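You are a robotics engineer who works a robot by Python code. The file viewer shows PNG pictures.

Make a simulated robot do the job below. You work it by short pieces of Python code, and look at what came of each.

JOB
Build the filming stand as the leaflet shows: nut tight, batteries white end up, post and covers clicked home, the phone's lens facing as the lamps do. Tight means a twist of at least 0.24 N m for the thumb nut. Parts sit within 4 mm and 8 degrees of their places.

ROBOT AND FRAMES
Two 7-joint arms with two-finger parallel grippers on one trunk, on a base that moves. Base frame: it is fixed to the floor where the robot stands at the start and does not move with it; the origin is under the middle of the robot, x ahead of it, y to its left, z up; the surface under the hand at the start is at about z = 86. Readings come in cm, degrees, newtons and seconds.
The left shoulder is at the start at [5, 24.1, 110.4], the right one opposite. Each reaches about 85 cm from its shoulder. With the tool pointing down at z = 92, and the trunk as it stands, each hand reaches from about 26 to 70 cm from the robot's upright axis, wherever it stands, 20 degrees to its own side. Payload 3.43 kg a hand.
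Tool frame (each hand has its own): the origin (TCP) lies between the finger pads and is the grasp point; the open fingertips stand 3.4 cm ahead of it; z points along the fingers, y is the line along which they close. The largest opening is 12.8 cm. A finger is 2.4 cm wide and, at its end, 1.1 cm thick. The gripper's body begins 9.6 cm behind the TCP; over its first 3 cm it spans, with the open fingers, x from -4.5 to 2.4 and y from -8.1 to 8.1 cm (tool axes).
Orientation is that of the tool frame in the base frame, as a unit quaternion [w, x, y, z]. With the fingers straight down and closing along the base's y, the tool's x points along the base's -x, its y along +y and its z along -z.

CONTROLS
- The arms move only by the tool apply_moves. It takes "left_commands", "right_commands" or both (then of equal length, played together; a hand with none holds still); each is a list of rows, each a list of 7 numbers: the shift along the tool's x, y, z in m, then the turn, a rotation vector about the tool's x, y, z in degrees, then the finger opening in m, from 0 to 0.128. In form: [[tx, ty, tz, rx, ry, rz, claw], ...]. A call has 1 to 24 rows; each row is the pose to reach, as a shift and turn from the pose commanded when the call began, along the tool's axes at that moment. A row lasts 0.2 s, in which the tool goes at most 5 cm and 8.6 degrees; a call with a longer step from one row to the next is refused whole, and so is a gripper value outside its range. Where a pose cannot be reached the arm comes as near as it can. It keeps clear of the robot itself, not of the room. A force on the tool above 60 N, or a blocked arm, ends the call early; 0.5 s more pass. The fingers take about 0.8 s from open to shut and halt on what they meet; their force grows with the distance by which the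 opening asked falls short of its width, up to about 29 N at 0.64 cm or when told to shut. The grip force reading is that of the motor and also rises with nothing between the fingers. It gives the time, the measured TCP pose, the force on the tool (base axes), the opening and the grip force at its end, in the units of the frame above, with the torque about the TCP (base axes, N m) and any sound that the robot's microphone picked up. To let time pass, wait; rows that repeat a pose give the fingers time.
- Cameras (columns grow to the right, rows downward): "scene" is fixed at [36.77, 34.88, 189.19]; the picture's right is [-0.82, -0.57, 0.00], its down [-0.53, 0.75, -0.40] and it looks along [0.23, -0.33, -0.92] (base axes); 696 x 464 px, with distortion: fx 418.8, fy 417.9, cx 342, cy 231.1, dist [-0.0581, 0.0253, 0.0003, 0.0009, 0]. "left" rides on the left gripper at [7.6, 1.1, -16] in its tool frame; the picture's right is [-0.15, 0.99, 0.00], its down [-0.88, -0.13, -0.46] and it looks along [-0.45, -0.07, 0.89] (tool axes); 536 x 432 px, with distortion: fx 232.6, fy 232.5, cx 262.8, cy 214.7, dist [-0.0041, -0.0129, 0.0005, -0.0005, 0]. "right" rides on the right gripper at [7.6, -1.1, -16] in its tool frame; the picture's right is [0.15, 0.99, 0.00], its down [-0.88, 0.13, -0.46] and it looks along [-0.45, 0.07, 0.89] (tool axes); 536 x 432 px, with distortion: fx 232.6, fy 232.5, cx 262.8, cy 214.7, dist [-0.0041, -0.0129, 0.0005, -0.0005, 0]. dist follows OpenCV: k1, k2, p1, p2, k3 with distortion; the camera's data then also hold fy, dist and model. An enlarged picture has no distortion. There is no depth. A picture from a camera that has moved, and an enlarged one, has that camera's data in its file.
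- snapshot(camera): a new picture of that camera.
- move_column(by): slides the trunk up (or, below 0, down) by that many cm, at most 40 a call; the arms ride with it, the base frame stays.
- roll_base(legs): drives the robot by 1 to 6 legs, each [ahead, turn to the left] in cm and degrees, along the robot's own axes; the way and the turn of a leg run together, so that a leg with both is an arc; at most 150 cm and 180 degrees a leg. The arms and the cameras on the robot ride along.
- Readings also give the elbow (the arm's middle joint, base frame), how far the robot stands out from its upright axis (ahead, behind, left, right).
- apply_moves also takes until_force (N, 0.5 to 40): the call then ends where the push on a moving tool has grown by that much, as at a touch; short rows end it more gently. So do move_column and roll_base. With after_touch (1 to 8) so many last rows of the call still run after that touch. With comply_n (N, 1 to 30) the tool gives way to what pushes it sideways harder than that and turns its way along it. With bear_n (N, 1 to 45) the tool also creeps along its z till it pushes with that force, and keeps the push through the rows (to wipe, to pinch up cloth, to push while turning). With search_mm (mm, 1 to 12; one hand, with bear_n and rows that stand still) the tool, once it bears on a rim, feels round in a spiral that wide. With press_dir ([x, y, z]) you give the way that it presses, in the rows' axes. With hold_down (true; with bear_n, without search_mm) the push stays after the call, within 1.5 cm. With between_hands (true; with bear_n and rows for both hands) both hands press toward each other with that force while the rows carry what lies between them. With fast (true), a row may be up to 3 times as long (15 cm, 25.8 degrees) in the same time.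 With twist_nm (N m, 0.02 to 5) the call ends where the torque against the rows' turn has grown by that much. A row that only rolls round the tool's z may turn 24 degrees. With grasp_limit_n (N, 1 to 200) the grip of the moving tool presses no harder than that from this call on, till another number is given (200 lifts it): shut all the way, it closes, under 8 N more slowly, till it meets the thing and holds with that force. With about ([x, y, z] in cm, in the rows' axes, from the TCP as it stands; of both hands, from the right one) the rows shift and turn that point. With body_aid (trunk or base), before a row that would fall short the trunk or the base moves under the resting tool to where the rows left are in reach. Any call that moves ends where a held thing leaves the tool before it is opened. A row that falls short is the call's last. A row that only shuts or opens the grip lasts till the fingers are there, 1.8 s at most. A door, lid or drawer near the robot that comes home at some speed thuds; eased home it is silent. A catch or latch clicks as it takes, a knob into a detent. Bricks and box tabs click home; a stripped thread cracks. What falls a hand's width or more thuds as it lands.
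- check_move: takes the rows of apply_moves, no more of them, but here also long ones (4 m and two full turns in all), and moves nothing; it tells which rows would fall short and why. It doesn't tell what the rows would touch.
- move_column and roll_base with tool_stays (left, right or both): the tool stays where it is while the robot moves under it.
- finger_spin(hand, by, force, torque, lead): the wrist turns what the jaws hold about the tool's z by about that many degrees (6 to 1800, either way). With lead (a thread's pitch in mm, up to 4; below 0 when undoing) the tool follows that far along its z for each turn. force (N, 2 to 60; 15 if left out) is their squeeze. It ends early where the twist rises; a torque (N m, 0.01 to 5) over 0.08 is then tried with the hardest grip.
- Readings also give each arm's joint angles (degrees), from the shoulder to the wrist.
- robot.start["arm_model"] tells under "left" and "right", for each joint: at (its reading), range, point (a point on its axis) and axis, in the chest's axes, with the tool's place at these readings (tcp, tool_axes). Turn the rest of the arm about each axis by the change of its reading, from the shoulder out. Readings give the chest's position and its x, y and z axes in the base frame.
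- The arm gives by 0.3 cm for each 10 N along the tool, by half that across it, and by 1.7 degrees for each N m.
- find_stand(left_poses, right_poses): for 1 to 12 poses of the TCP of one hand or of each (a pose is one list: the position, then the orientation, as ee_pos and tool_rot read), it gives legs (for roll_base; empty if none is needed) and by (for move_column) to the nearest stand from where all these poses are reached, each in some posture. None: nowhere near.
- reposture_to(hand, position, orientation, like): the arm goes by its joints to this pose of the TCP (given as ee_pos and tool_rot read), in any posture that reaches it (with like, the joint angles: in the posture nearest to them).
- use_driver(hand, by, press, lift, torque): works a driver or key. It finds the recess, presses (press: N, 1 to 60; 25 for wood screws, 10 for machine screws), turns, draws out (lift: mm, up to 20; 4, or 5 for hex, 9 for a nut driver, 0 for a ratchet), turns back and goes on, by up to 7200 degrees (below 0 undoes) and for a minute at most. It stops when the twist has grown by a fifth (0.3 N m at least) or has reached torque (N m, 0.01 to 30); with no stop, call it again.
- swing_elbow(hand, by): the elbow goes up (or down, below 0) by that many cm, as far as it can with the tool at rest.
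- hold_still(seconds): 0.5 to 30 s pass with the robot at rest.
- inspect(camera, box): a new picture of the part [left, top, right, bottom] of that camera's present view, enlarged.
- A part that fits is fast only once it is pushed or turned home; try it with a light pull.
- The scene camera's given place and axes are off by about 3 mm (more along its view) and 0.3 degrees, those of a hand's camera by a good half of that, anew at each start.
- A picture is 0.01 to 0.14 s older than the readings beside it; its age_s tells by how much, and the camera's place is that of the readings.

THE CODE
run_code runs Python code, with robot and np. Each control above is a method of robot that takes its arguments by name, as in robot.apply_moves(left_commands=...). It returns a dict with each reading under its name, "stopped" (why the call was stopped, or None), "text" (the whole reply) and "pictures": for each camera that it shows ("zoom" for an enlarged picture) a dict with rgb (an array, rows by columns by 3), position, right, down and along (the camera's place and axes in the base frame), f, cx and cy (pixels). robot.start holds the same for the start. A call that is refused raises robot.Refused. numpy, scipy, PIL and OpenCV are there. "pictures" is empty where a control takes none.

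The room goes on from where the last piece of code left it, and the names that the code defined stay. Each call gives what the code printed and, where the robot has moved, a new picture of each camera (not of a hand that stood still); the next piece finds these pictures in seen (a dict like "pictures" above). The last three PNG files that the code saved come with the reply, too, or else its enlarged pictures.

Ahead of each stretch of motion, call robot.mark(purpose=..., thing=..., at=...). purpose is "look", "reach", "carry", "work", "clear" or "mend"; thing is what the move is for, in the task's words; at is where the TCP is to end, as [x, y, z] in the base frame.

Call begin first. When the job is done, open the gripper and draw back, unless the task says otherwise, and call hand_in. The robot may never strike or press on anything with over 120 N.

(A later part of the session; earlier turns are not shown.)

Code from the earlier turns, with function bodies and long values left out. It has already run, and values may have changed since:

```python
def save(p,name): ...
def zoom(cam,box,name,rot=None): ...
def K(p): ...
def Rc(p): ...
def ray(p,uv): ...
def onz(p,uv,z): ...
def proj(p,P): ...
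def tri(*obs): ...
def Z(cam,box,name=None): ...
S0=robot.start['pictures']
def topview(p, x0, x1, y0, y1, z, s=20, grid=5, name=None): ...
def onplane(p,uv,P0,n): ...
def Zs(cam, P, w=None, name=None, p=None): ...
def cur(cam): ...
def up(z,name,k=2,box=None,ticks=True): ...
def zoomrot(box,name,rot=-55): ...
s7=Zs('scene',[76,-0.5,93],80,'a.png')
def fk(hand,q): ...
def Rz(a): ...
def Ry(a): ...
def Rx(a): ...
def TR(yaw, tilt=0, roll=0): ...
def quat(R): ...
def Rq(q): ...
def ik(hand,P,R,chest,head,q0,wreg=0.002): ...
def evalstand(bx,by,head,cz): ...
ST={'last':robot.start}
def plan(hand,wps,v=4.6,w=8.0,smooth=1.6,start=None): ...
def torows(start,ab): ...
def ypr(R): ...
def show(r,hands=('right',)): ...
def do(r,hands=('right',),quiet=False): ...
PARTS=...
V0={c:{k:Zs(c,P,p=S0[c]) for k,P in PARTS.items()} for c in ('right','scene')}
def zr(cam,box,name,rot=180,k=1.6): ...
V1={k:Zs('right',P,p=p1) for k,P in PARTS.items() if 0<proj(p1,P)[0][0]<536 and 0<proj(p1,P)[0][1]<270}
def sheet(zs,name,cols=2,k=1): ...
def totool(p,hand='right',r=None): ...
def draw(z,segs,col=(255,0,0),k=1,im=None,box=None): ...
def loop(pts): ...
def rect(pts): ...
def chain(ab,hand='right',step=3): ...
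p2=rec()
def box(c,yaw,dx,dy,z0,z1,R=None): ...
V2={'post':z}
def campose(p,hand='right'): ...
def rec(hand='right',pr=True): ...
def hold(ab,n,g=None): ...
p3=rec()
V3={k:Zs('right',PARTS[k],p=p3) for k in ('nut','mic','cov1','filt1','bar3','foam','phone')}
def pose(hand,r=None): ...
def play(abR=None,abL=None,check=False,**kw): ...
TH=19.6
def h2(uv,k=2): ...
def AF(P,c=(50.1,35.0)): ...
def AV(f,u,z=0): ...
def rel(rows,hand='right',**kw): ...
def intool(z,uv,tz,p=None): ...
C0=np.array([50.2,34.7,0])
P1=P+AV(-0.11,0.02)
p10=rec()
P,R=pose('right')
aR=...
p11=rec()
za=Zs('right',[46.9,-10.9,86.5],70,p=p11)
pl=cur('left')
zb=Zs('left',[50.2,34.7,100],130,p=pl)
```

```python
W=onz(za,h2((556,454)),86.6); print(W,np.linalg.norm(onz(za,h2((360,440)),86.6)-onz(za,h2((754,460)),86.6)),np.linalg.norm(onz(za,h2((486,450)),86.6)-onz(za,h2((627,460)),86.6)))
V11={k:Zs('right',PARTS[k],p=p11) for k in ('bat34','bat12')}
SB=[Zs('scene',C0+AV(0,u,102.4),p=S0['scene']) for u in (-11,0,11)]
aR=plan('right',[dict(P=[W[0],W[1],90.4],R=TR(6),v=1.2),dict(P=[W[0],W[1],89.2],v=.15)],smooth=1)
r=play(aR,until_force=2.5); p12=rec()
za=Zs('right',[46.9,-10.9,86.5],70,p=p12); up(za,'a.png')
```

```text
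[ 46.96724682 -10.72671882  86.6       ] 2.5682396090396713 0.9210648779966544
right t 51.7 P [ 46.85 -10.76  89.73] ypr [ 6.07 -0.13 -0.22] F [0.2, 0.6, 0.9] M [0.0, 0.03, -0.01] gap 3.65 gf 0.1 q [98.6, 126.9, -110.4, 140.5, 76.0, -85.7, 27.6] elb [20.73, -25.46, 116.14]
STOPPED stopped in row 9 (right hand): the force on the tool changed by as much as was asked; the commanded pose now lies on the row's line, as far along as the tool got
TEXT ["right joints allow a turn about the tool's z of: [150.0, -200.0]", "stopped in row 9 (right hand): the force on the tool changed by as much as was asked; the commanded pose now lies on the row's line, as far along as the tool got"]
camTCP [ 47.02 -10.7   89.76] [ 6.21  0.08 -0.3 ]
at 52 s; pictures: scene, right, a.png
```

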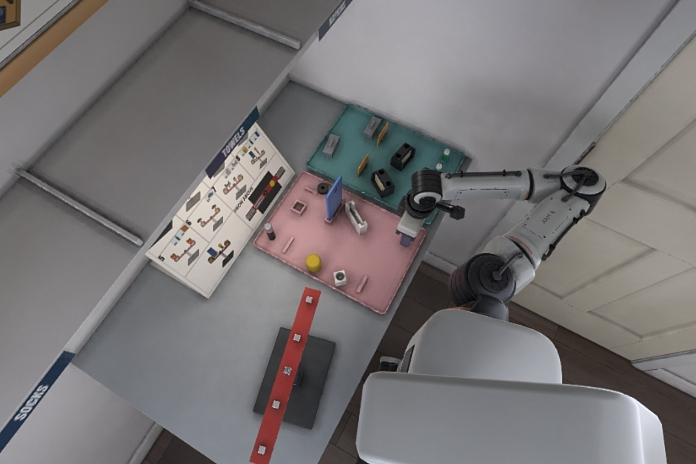

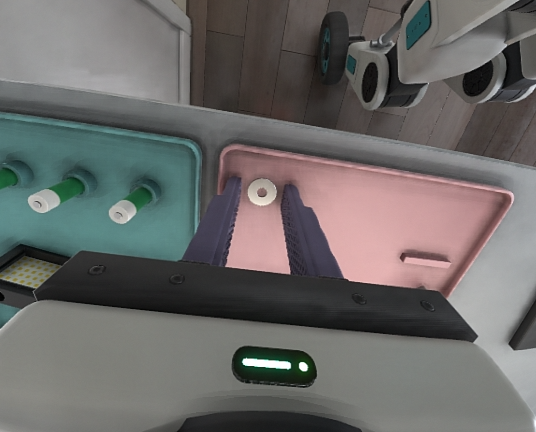

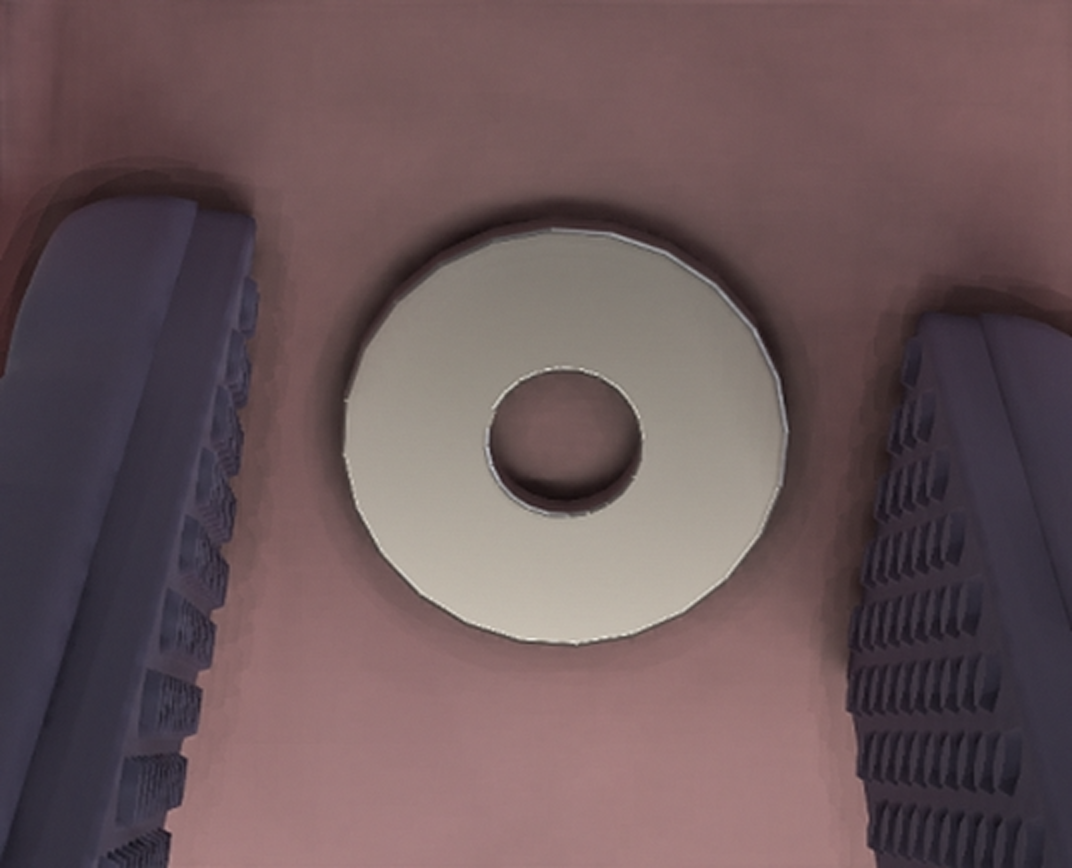

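```python
r=rel([([0,0,0],0)]*3,grasp_limit_n=14); p13=rec()
za=Zs('right',[46.9,-10.9,86.5],70,p=p13); up(za,'a.png')
print(intool(za,h2((556,440)),3.2))
```

```text
right t 53.2 P [ 46.84 -10.75  89.73] ypr [ 6.19 -0.01 -0.23] F [0.2, 1.0, 0.5] M [-0.01, -0.02, 0.03] gap 2.35 gf 14.1 q [98.6, 126.9, -110.4, 140.5, 76.0, -85.7, 27.6] elb [20.73, -25.46, 116.14]
TEXT ["right joints allow a turn about the tool's z of: [150.0, -200.0]"]
camTCP [ 47.01 -10.7   89.77] [ 6.19  0.09 -0.33]
[ 0.14551408 -0.04662075  3.2       ]
at 53 s; pictures: scene, right, a.png
```

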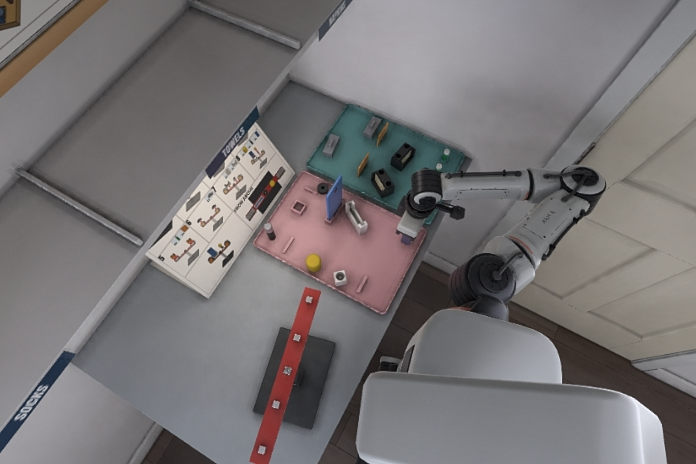

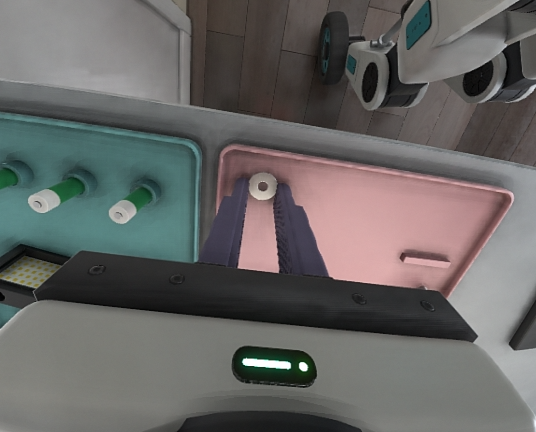

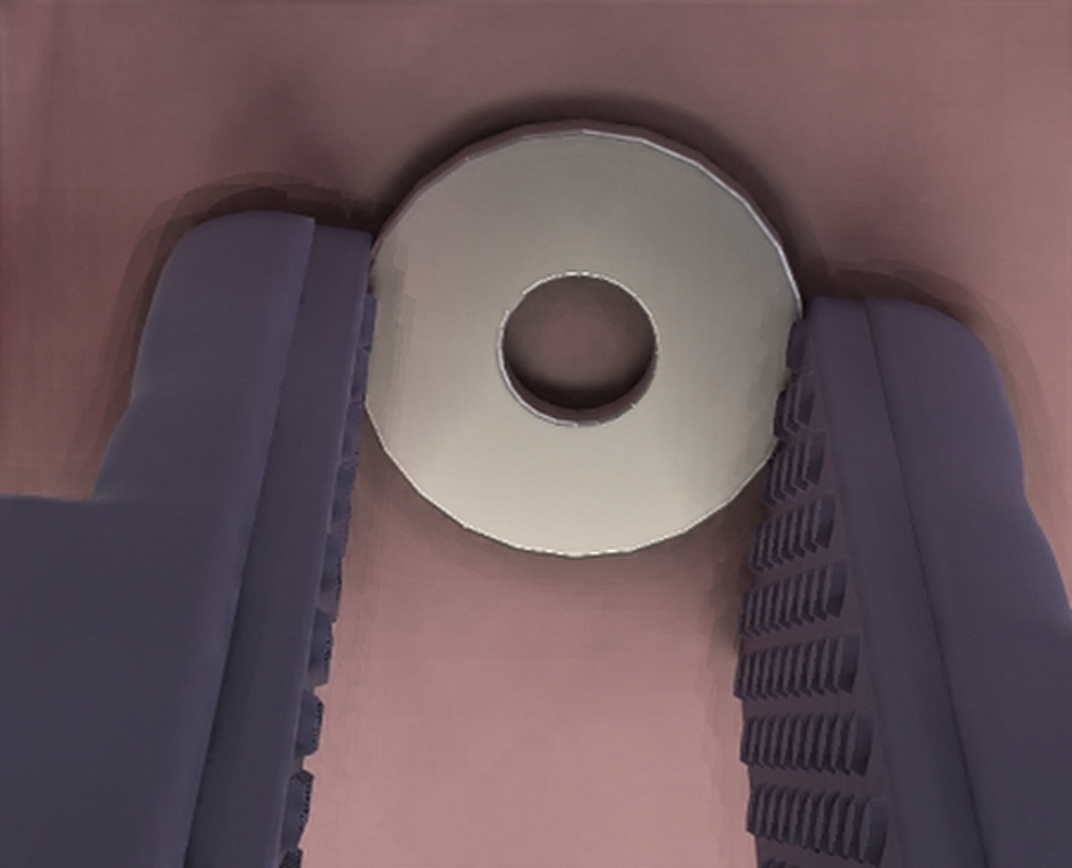

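```python
print(intool(za,h2((578,349)),3.2))
robot.mark(purpose='carry',thing='washer',at=[50.9,34.9,105.4])
P,R=pose('right')
r=play(plan('right',[dict(P=P+[0,0,1.5],v=1)],smooth=1)); p13=rec()
def Zt(Pt,w=70,hand='right'):
    p=ST['pic_'+hand]; P,R=campose(p,hand); return Zs(hand,P+R@np.array(Pt,float),w,p=p)
za=Zt([0.3,0,3.2]); up(za,'a.png')
```

```text
[ 0.7129433  -0.00197064  3.2       ]
right t 54.1 P [ 46.99 -10.75  91.19] ypr [ 6.19 -0.01 -0.23] F [-0.2, 0.0, -0.9] M [0.0, 0.01, -0.01] gap 2.35 gf 13.7 q [98.7, 127.2, -106.7, 141.2, 78.8, -88.1, 27.4] elb [20.75, -25.6, 116.24]
TEXT ["right joints allow a turn about the tool's z of: [150.0, -200.0]"]
camTCP [ 47.08 -10.83  91.28] [ 6.17  0.19 -0.43]
at 54 s; pictures: scene, right, a.png
```

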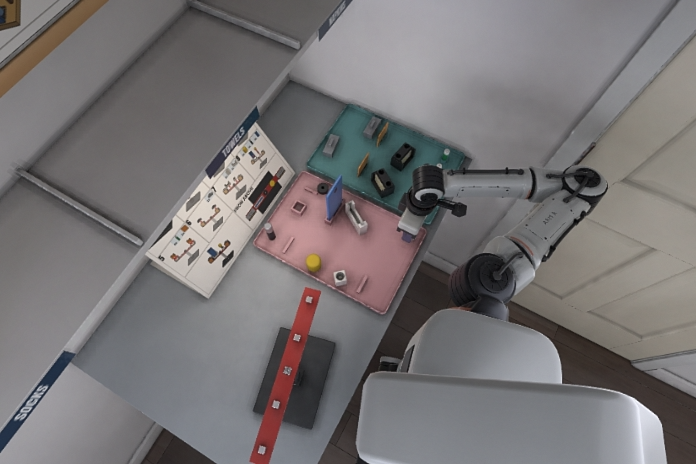

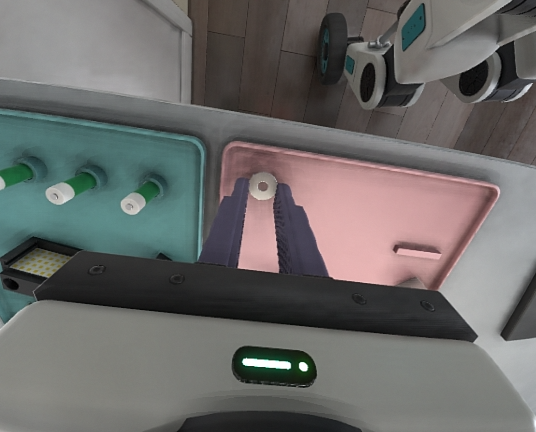

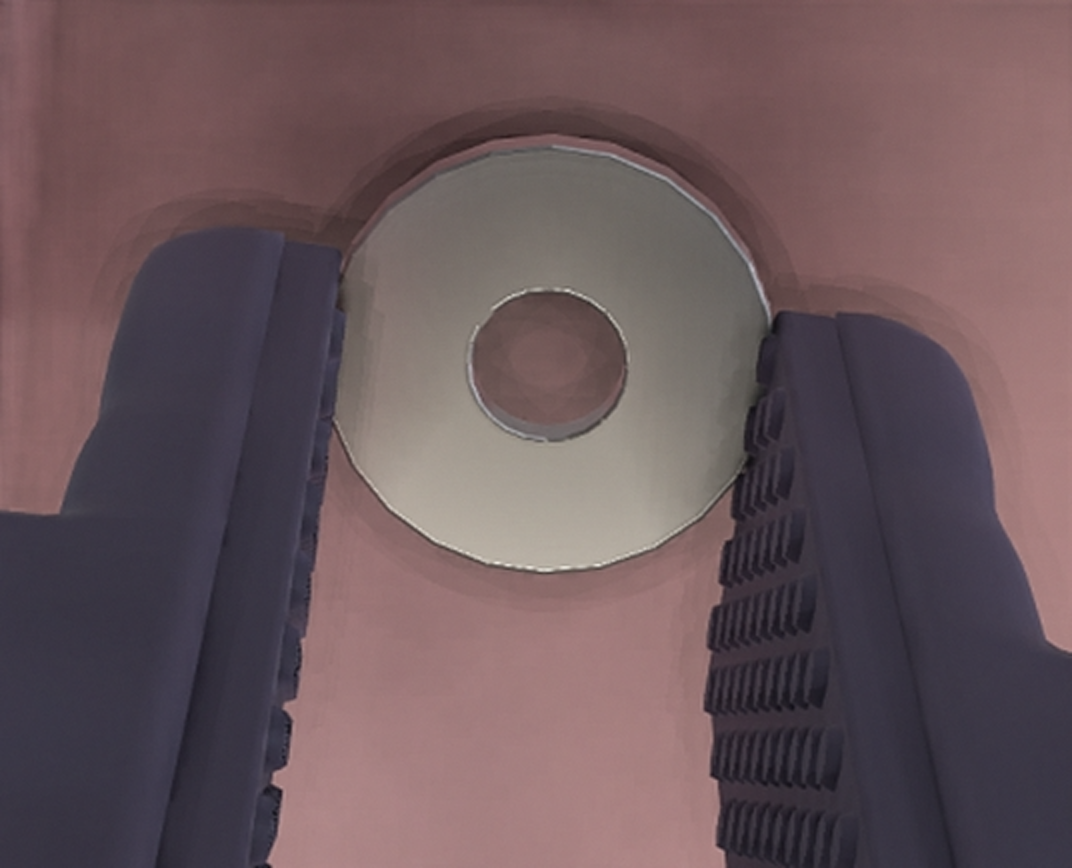

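```python
print(intool(za,h2((548,365)),3.2))
C0=np.array([50.2,34.85,0])
aR=plan('right',[dict(P=[49.5,-8,99],R=TR(12),v=3.5),dict(P=[55,11,108.6],R=TR(60),v=4.2),dict(P=C0+AV(0,.71,108.2),R=TR(TH+90),v=4)])
r=play(aR); p14=rec()
za=Zt([0.5,0,3.6]); up(za,'a.png')
pl=cur('left'); zb=Zs('left',[50.2,34.7,103.5],50,p=pl); up(zb,'b.png')
```

```text
[0.71013439 0.00305468 3.2       ]
right t 58.0 P [ 49.75  35.7  108.32] ypr [109.63  -0.04   0.25] F [-0.1, -0.4, -0.1] M [0.0, -0.02, 0.0] gap 2.35 gf 14.1 q [106.0, 16.5, -83.3, 106.2, 108.2, -96.3, 0.7] elb [58.4, 7.07, 127.9]
TEXT ["right joints allow a turn about the tool's z of: [210.0, -170.0]"]
camTCP [ 49.77  35.87 108.25] [109.47   0.05   0.19]
at 58 s; pictures: scene, right, a.png, b.png
```

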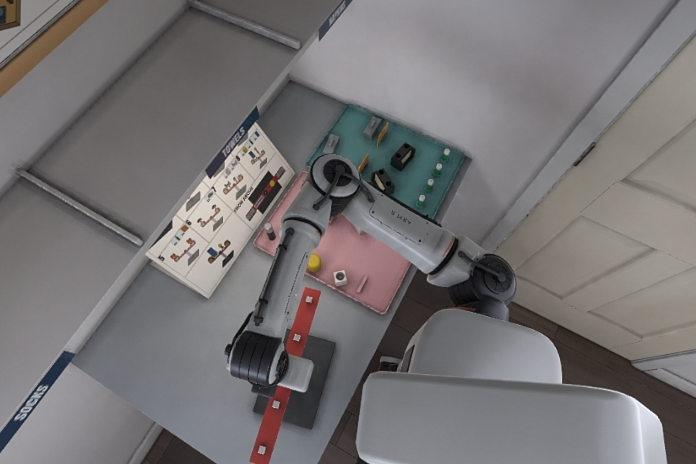

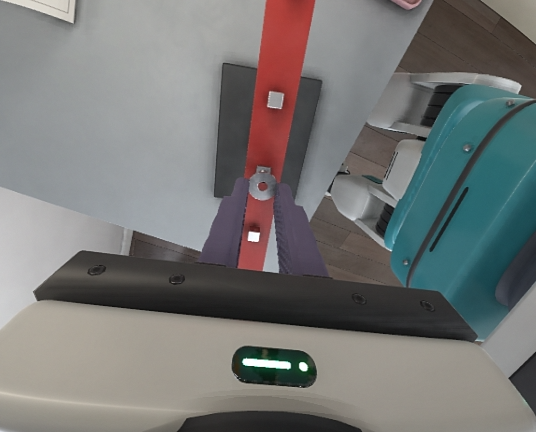

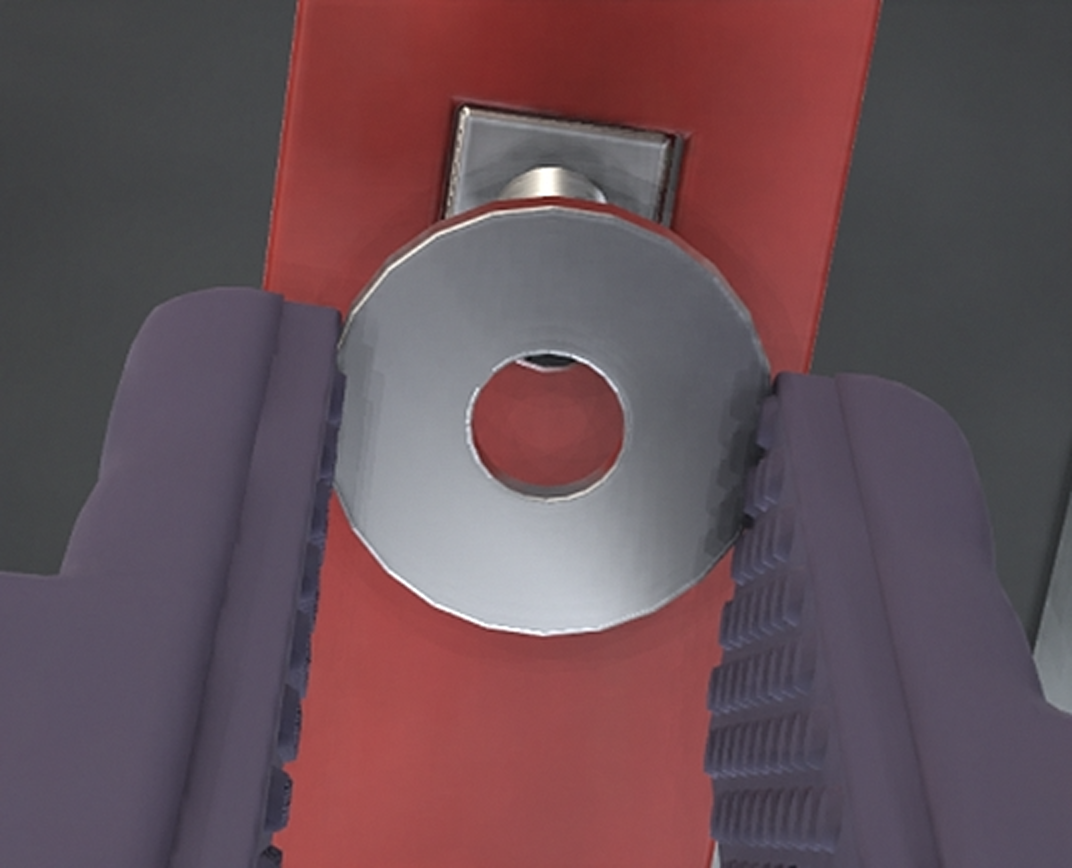

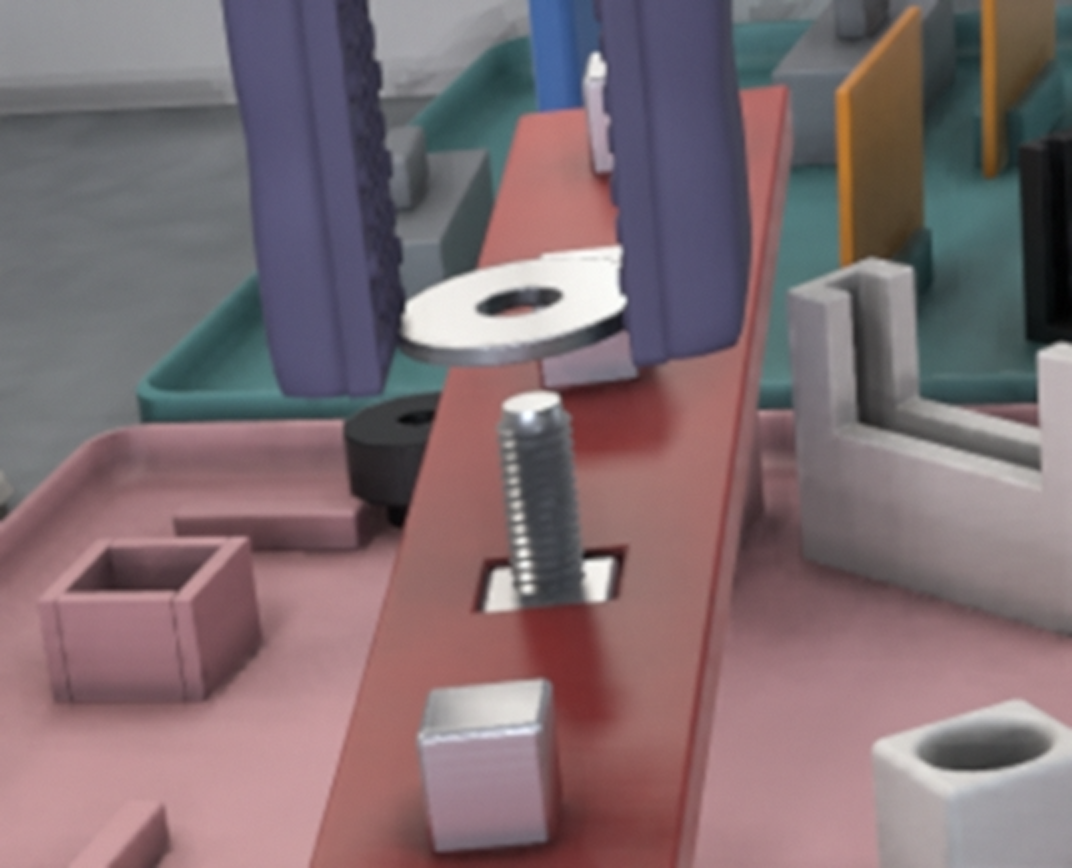

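```python
P,R=pose('right')
print('washer',AF(onz(za,h2((548,425)),P[2]-3.2)),AF(tri((za,h2((548,425))),(zb,h2((519,301))))[0]))
print('stud far edge',AF(onz(za,h2((546,372)),103.85)),'stud tri',AF(tri((za,h2((552,311))),(zb,h2((532,403))))[0]))
print('bar hole near corners',[AF(onz(za,h2(a),101.95)) for a in [(452,99),(692,133)]])
print('left f',AF(onz(zb,h2((532,403)),103.95)))
```

```text
washer [ -0.03   0.22 105.05] [  0.     0.22 105.05]
stud far edge [ -0.04   0.32 103.85] stud tri [  0.01  -0.08 103.93]
bar hole near corners [array([  0.71,  -0.73, 101.95]), array([ -0.83,  -0.73, 101.95])]
left f [  0.04  -0.02 103.95]
at 58 s; pictures: none, as the robot has not moved
```

```python
P1=P+AV(0.01,-.25)
aR=plan('right',[dict(P=P1+[0,0,-.4],v=.4),dict(P=[P1[0],P1[1],106.6],v=.25),dict(P=[P1[0],P1[1],105.1],v=.25)],smooth=1)
r=play(aR,until_force=2.5); p15=rec()
za=Zt([0.5,0,3.0]); up(za,'a.png')
pl=cur('left'); zb=Zs('left',[50.2,34.7,103],50,p=pl); up(zb,'b.png')
```

```text
right t 59.8 P [ 49.92  35.45 107.36] ypr [109.54  -0.13   0.19] F [-0.6, -0.1, 0.4] M [0.05, -0.01, -0.01] gap 2.35 gf 14.5 q [105.0, 17.3, -83.9, 107.4, 107.1, -95.6, 0.9] elb [58.65, 6.81, 127.52]
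STOPPED stopped in row 7 (right hand): the force on the tool changed by as much as was asked; the commanded pose now lies on the row's line, as far along as the tool got
TEXT ["right joints allow a turn about the tool's z of: [210.0, -170.0]", "stopped in row 7 (right hand): the force on the tool changed by as much as was asked; the commanded pose now lies on the row's line, as far along as the tool got"]
camTCP [ 49.86  35.42 107.37] [109.55  -0.05   0.28]
at 60 s; pictures: scene, right, a.png, b.png
```

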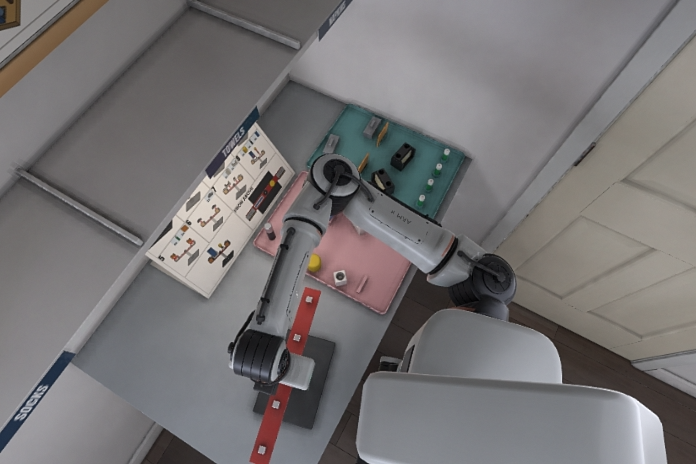

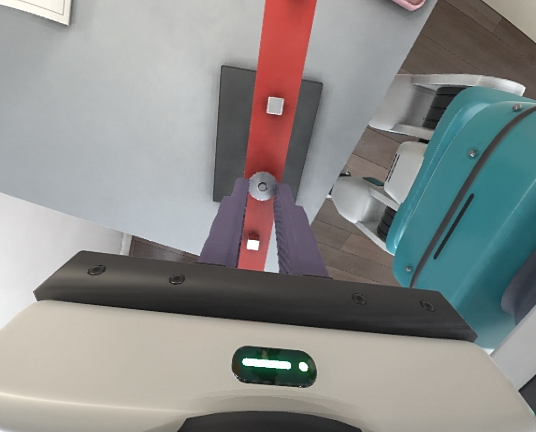

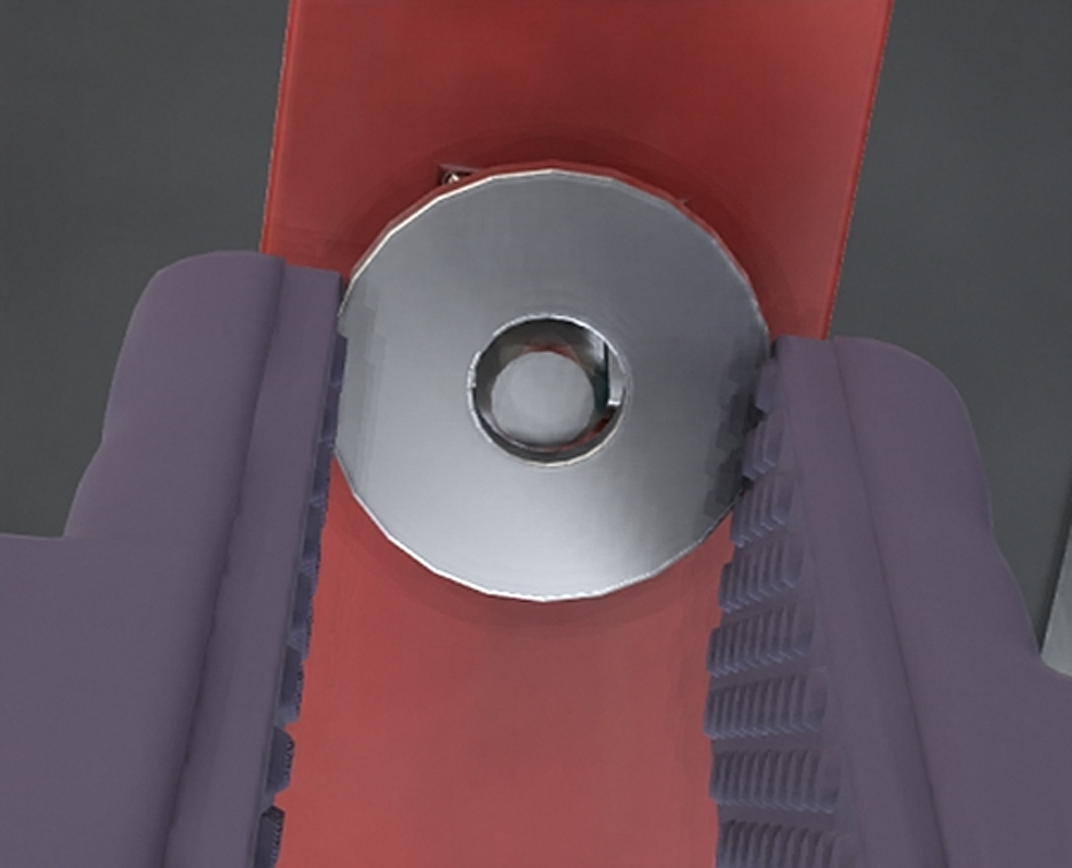

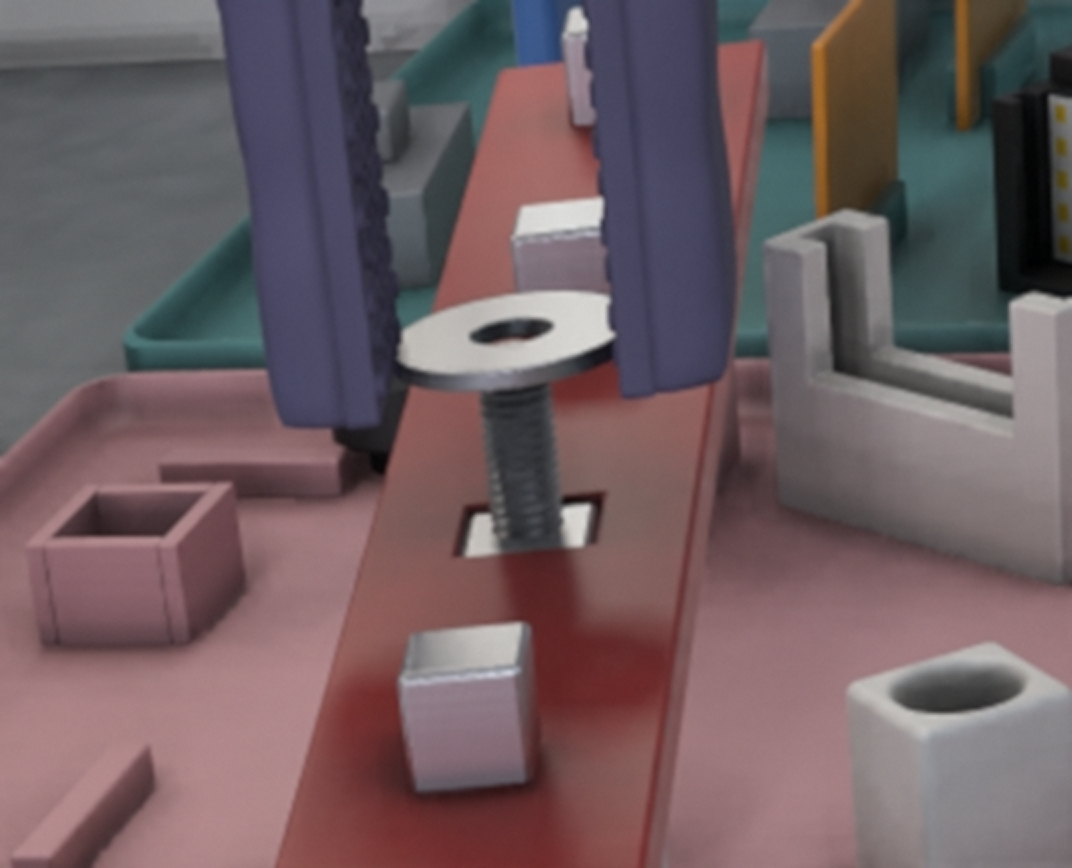

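```python
P,R=pose('right')
w=onz(za,h2((549,389)),P[2]-3.2); st_=onz(za,h2((544,399)),P[2]-3.42); d=st_-w; d[2]=0; print(AF(w),AF(st_))
P1=P+d*0.9
aR=plan('right',[dict(P=P1+[0,0,.08],t=1.5),dict(P=P1+[0,0,-.6],v=.2),dict(P=[P1[0],P1[1],105.1],v=.3)],smooth=1)
r=play(aR,until_force=2.5); p15=rec()
za=Zt([0.5,0,3.0]); up(za,'a.png')
pl=cur('left'); zb=Zs('left',[50.2,34.7,103],50,p=pl); up(zb,'b.png')
```

```text
[ -0.11  -0.23 104.17] [ -0.11  -0.08 103.95]
right t 62.7 P [ 49.84  35.37 105.62] ypr [109.54  -0.04   0.25] F [0.3, 1.6, -0.7] M [0.03, 0.0, -0.03] gap 2.35 gf 14.4 q [103.1, 17.4, -85.2, 108.4, 104.9, -94.2, 1.3] elb [58.88, 7.08, 126.26]
STOPPED stopped in row 12 (right hand): the force on the tool changed by as much as was asked; the commanded pose now lies on the row's line, as far along as the tool got
TEXT ["right joints allow a turn about the tool's z of: [210.0, -170.0]", "stopped in row 12 (right hand): the force on the tool changed by as much as was asked; the commanded pose now lies on the row's line, as far along as the tool got"]
camTCP [ 49.86  35.52 105.65] [109.48   0.08   0.2 ]
at 63 s; pictures: scene, right, a.png, b.png
```

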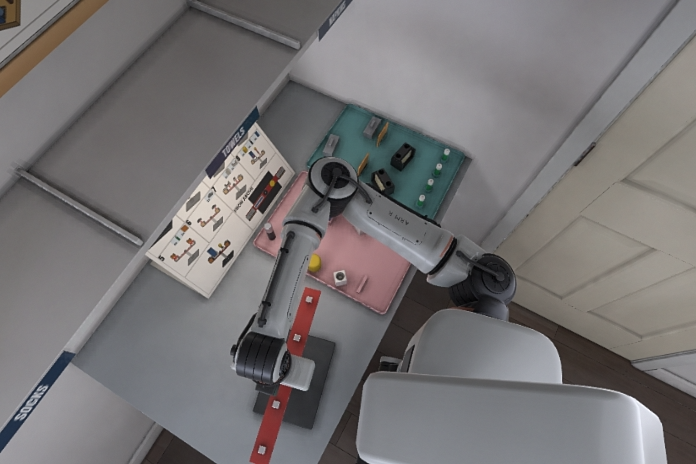

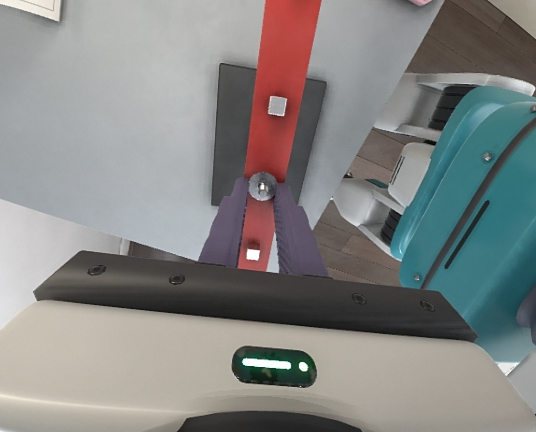

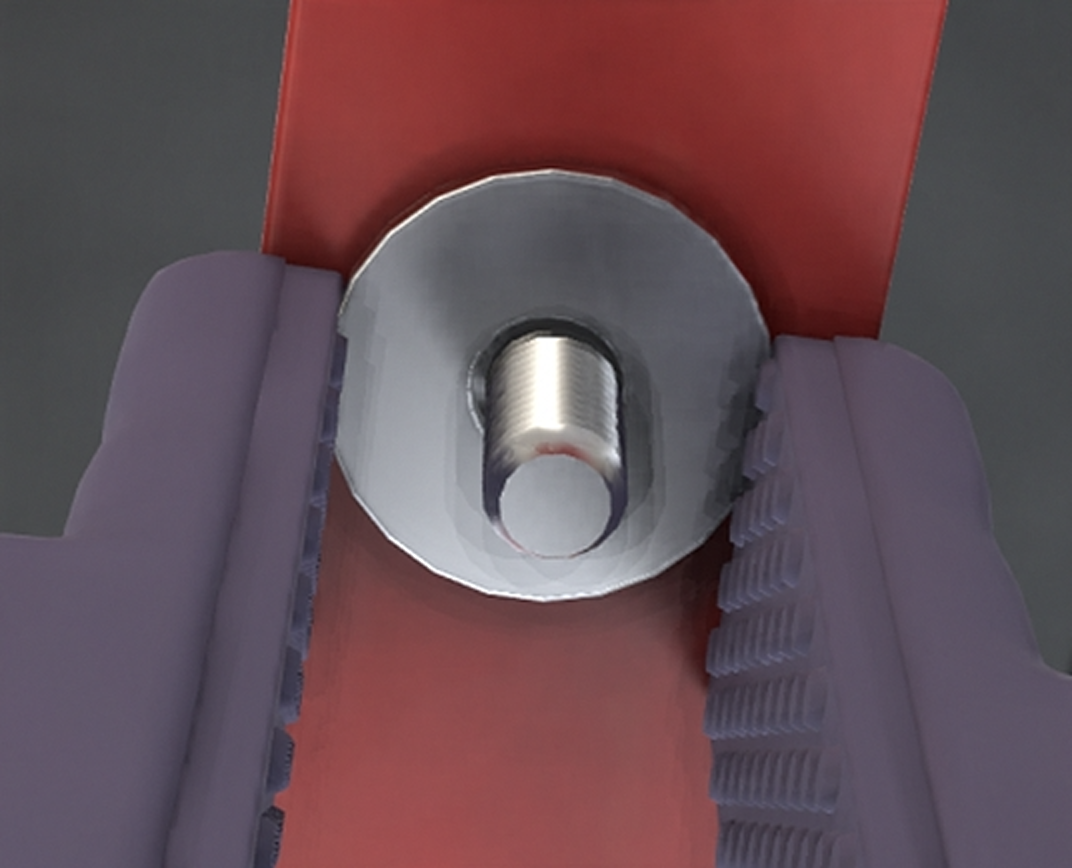

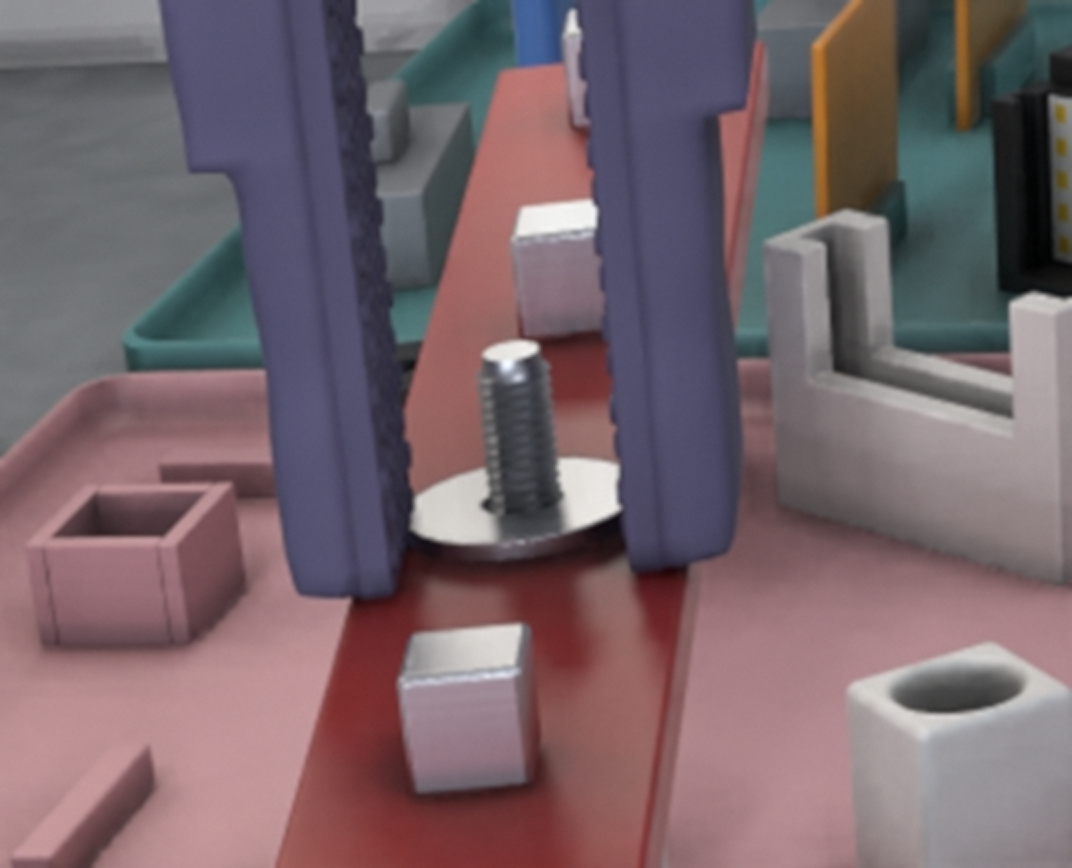

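```python
a=topview(V3['nut'],70.5,79,-13.5,-5.5,86.9,s=60,grid=1); b=topview(V3['nut'],70.5,79,-13.5,-5.5,87.85,s=60,grid=1)
sheet([a,b],'a.png'); save(V3['nut'],'b.png')
print(tri((V2['nut'],(243,215)),(s7,(566.5,151))))
# phone top
print(tri((V0['scene']['phone'],(300,218)),(V1['phonetop'],(421,402))),tri((V0['scene']['phone'],(385,93)),(V1['phonetop'],(107,345))))
print([onz(p2,uv,99.3).round(2) for uv in [(112,137),(262,156)]],[onz(p3,uv,99.3).round(2) for uv in [(97,24),(287,55)]])
print(tri((p2,(112,137)),(p3,(97,24))),tri((p2,(262,156)),(p3,(287,55))))
```

```text
(array([ 74.99, -10.09,  85.18]), [0.02, 0.02])
(array([ 67.  ,  -1.95, 100.8 ]), [0.0, 0.0]) (array([ 67.5 ,  -8.71, 100.93]), [0.09, 0.09])
[array([ 68.06, -10.  ,  99.3 ]), array([67.03, -2.05, 99.3 ])] [array([ 67.41, -10.08,  99.3 ]), array([66.5 , -2.02, 99.3 ])]
(array([ 67.55,  -9.05, 100.99]), [0.01, 0.01]) (array([ 66.72,  -2.11, 100.69]), [0.01, 0.01])
at 63 s; pictures: a.png, b.png
```

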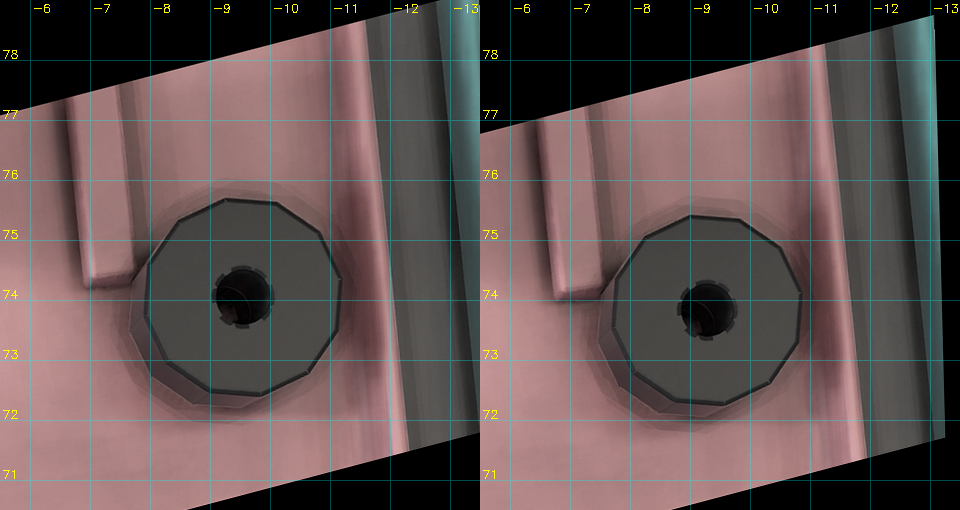

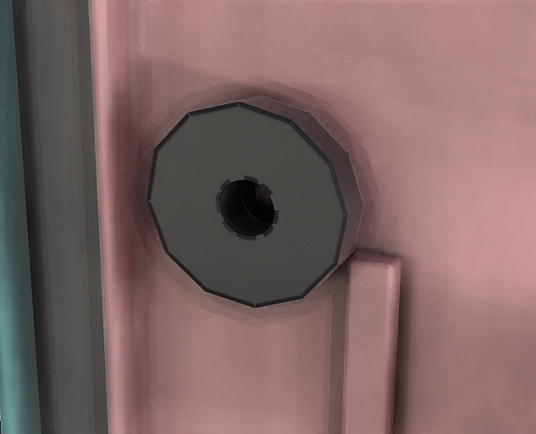

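```python
P,R=pose('right')
aR=plan('right',[dict(P=P+[0,0,-.15],g=4.0,t=2),dict(P=P+[0,0,3.2],v=2.5),dict(P=[60,22,107.5],R=TR(62)),dict(P=[70.5,8,99.5],R=TR(12),g=4.2),dict(P=[72.9,-2,96.5],R=TR(-5),v=3.5),dict(P=[73.7,-9.1,95],v=3),dict(P=[73.7,-9.1,93.4],v=1.2)])
robot.mark(purpose='reach',thing='thumb nut',at=[73.7,-9.1,90.9])
r=play(aR,grasp_limit_n=200); p16=rec()
za=Zs('right',[73.7,-9.1,88.3],70,p=p16); up(za,'a.png')
pl=cur('left'); zb=Zs('left',[73.7,-9.1,88.3],40,p=pl); up(zb,'b.png')
zc=Zs('left',[50.2,34.7,103],50,p=pl); save(zc,'c.png')
```

```text
right t 68.2 P [73.72 -9.11 93.41] ypr [-4.7 -0.   0. ] F [-0.2, 0.0, 0.5] M [-0.01, -0.01, 0.01] gap 4.21 gf 0.1 q [92.1, 77.9, -97.6, 87.0, 90.7, -84.4, 32.4] elb [46.02, -21.35, 119.85]
TEXT ["right joints allow a turn about the tool's z of: [140.0, -200.0]"]
camTCP [73.69 -9.25 93.38] [-4.71  0.2  -0.05]
at 68 s; pictures: scene, right, a.png, b.png, c.png
```

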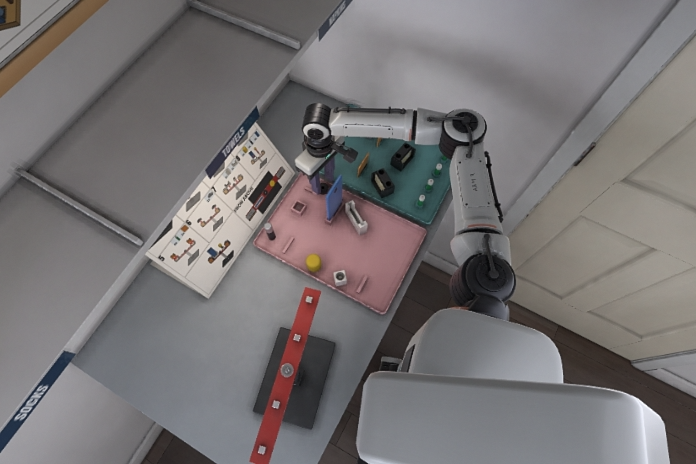

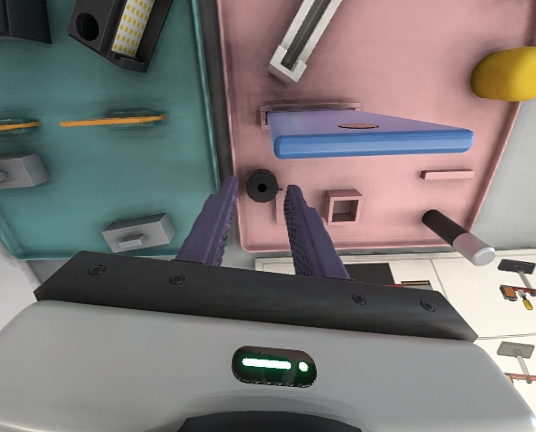

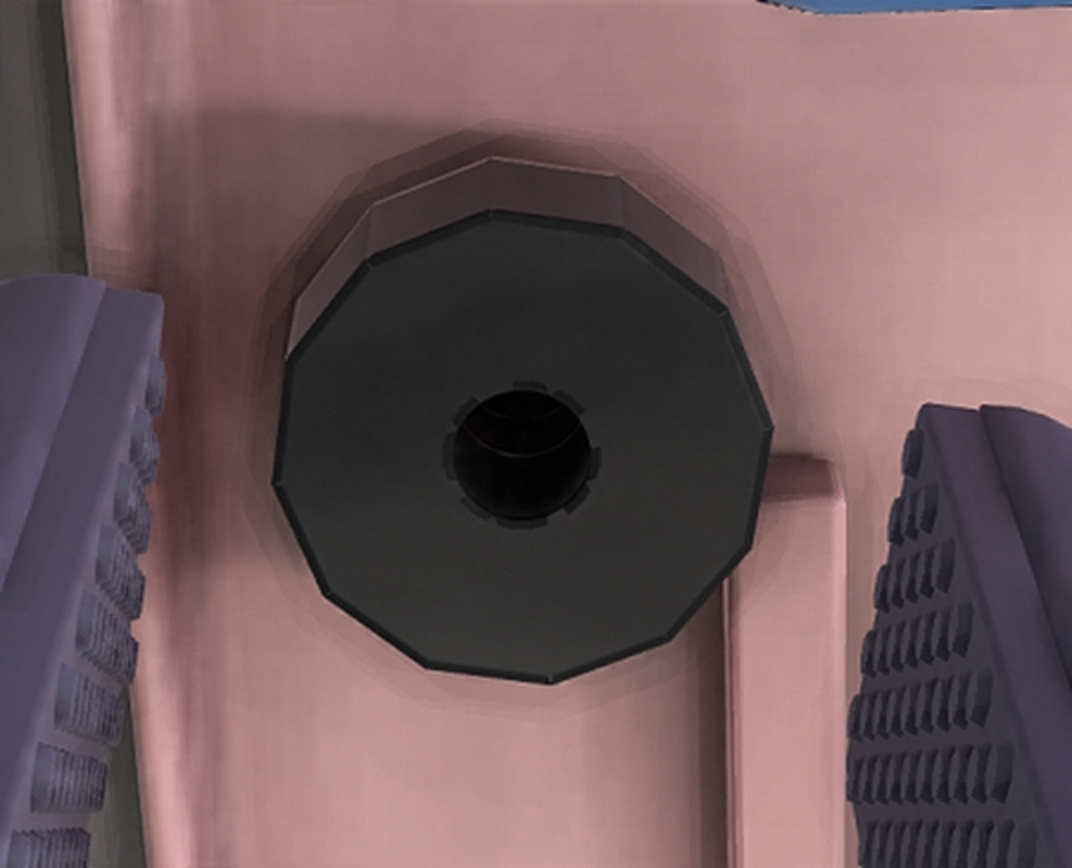

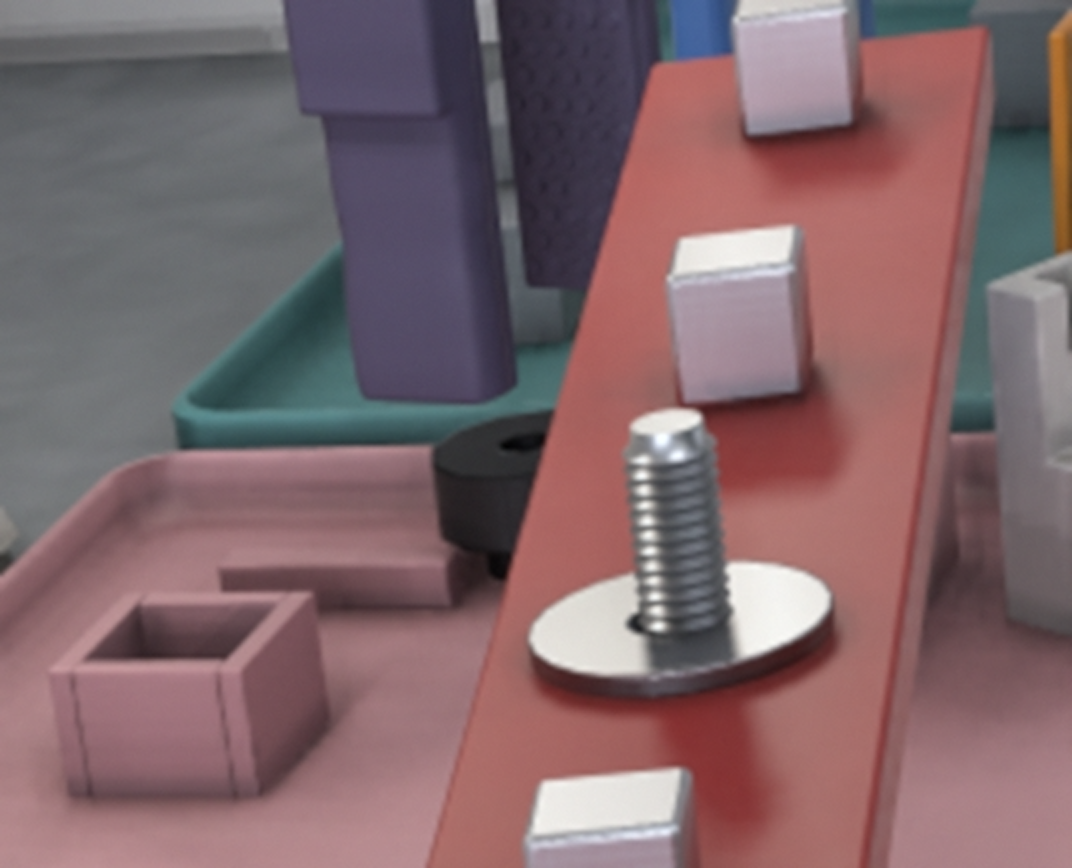

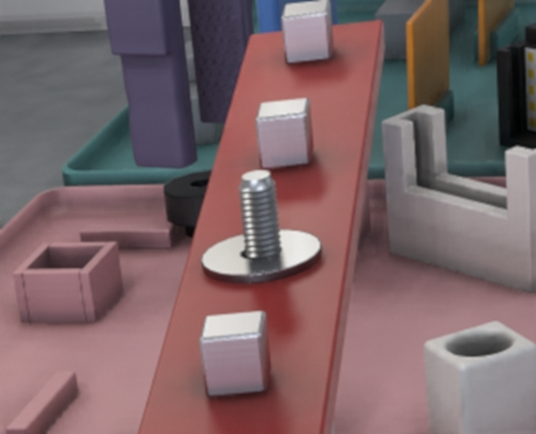

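```python
c=h2((522,454))
print(tri((za,c),(zb,h2((531,442)))),tri((za,c),(V3['nut'],(247,207))),tri((za,c),(V2['nut'],(243,215))))
for zz in (88.1,88.3):
    c3=onz(za,c,zz); vs=[onz(za,h2(a),zz)-c3 for a in [(492,209),(625,227),(727,311),(774,428),(753,547),(672,640),(553,686),(425,668),(325,596),(273,485),(287,360),(366,260)]]
    print(c3.round(2),np.round([np.linalg.norm(v) for v in vs],2),np.round([np.degrees(np.arctan2(v[1],v[0]))%30 for v in vs],0))
V16={k:Zs('right',PARTS[k],p=p16) for k in ('cov1','filt1','mic','lampB','cradle')}
V16['phone']=Zs('right',[67.2,-5.5,100.9],230,p=p16)
sheet([V16['cov1'],V16['phone'],V16['mic'],V16['filt1']],'a.png')
```

```text
(array([73.9 , -9.21, 88.09]), [0.0, 0.0]) (array([73.78, -9.19, 88.27]), [0.06, 0.06]) (array([73.75, -9.22, 88.39]), [0.03, 0.03])
[73.9  -9.21 88.1 ] [1.61 1.62 1.59 1.61 1.62 1.62 1.63 1.62 1.61 1.61 1.6  1.6 ] [10. 10. 10. 10. 11. 11. 11. 10. 11. 11. 11. 11.]
[73.82 -9.21 88.3 ] [1.6  1.6  1.58 1.59 1.6  1.6  1.62 1.61 1.6  1.59 1.59 1.59] [10. 10. 10. 10. 11. 11. 11. 10. 11. 11. 11. 11.]
at 68 s; pictures: a.png
```

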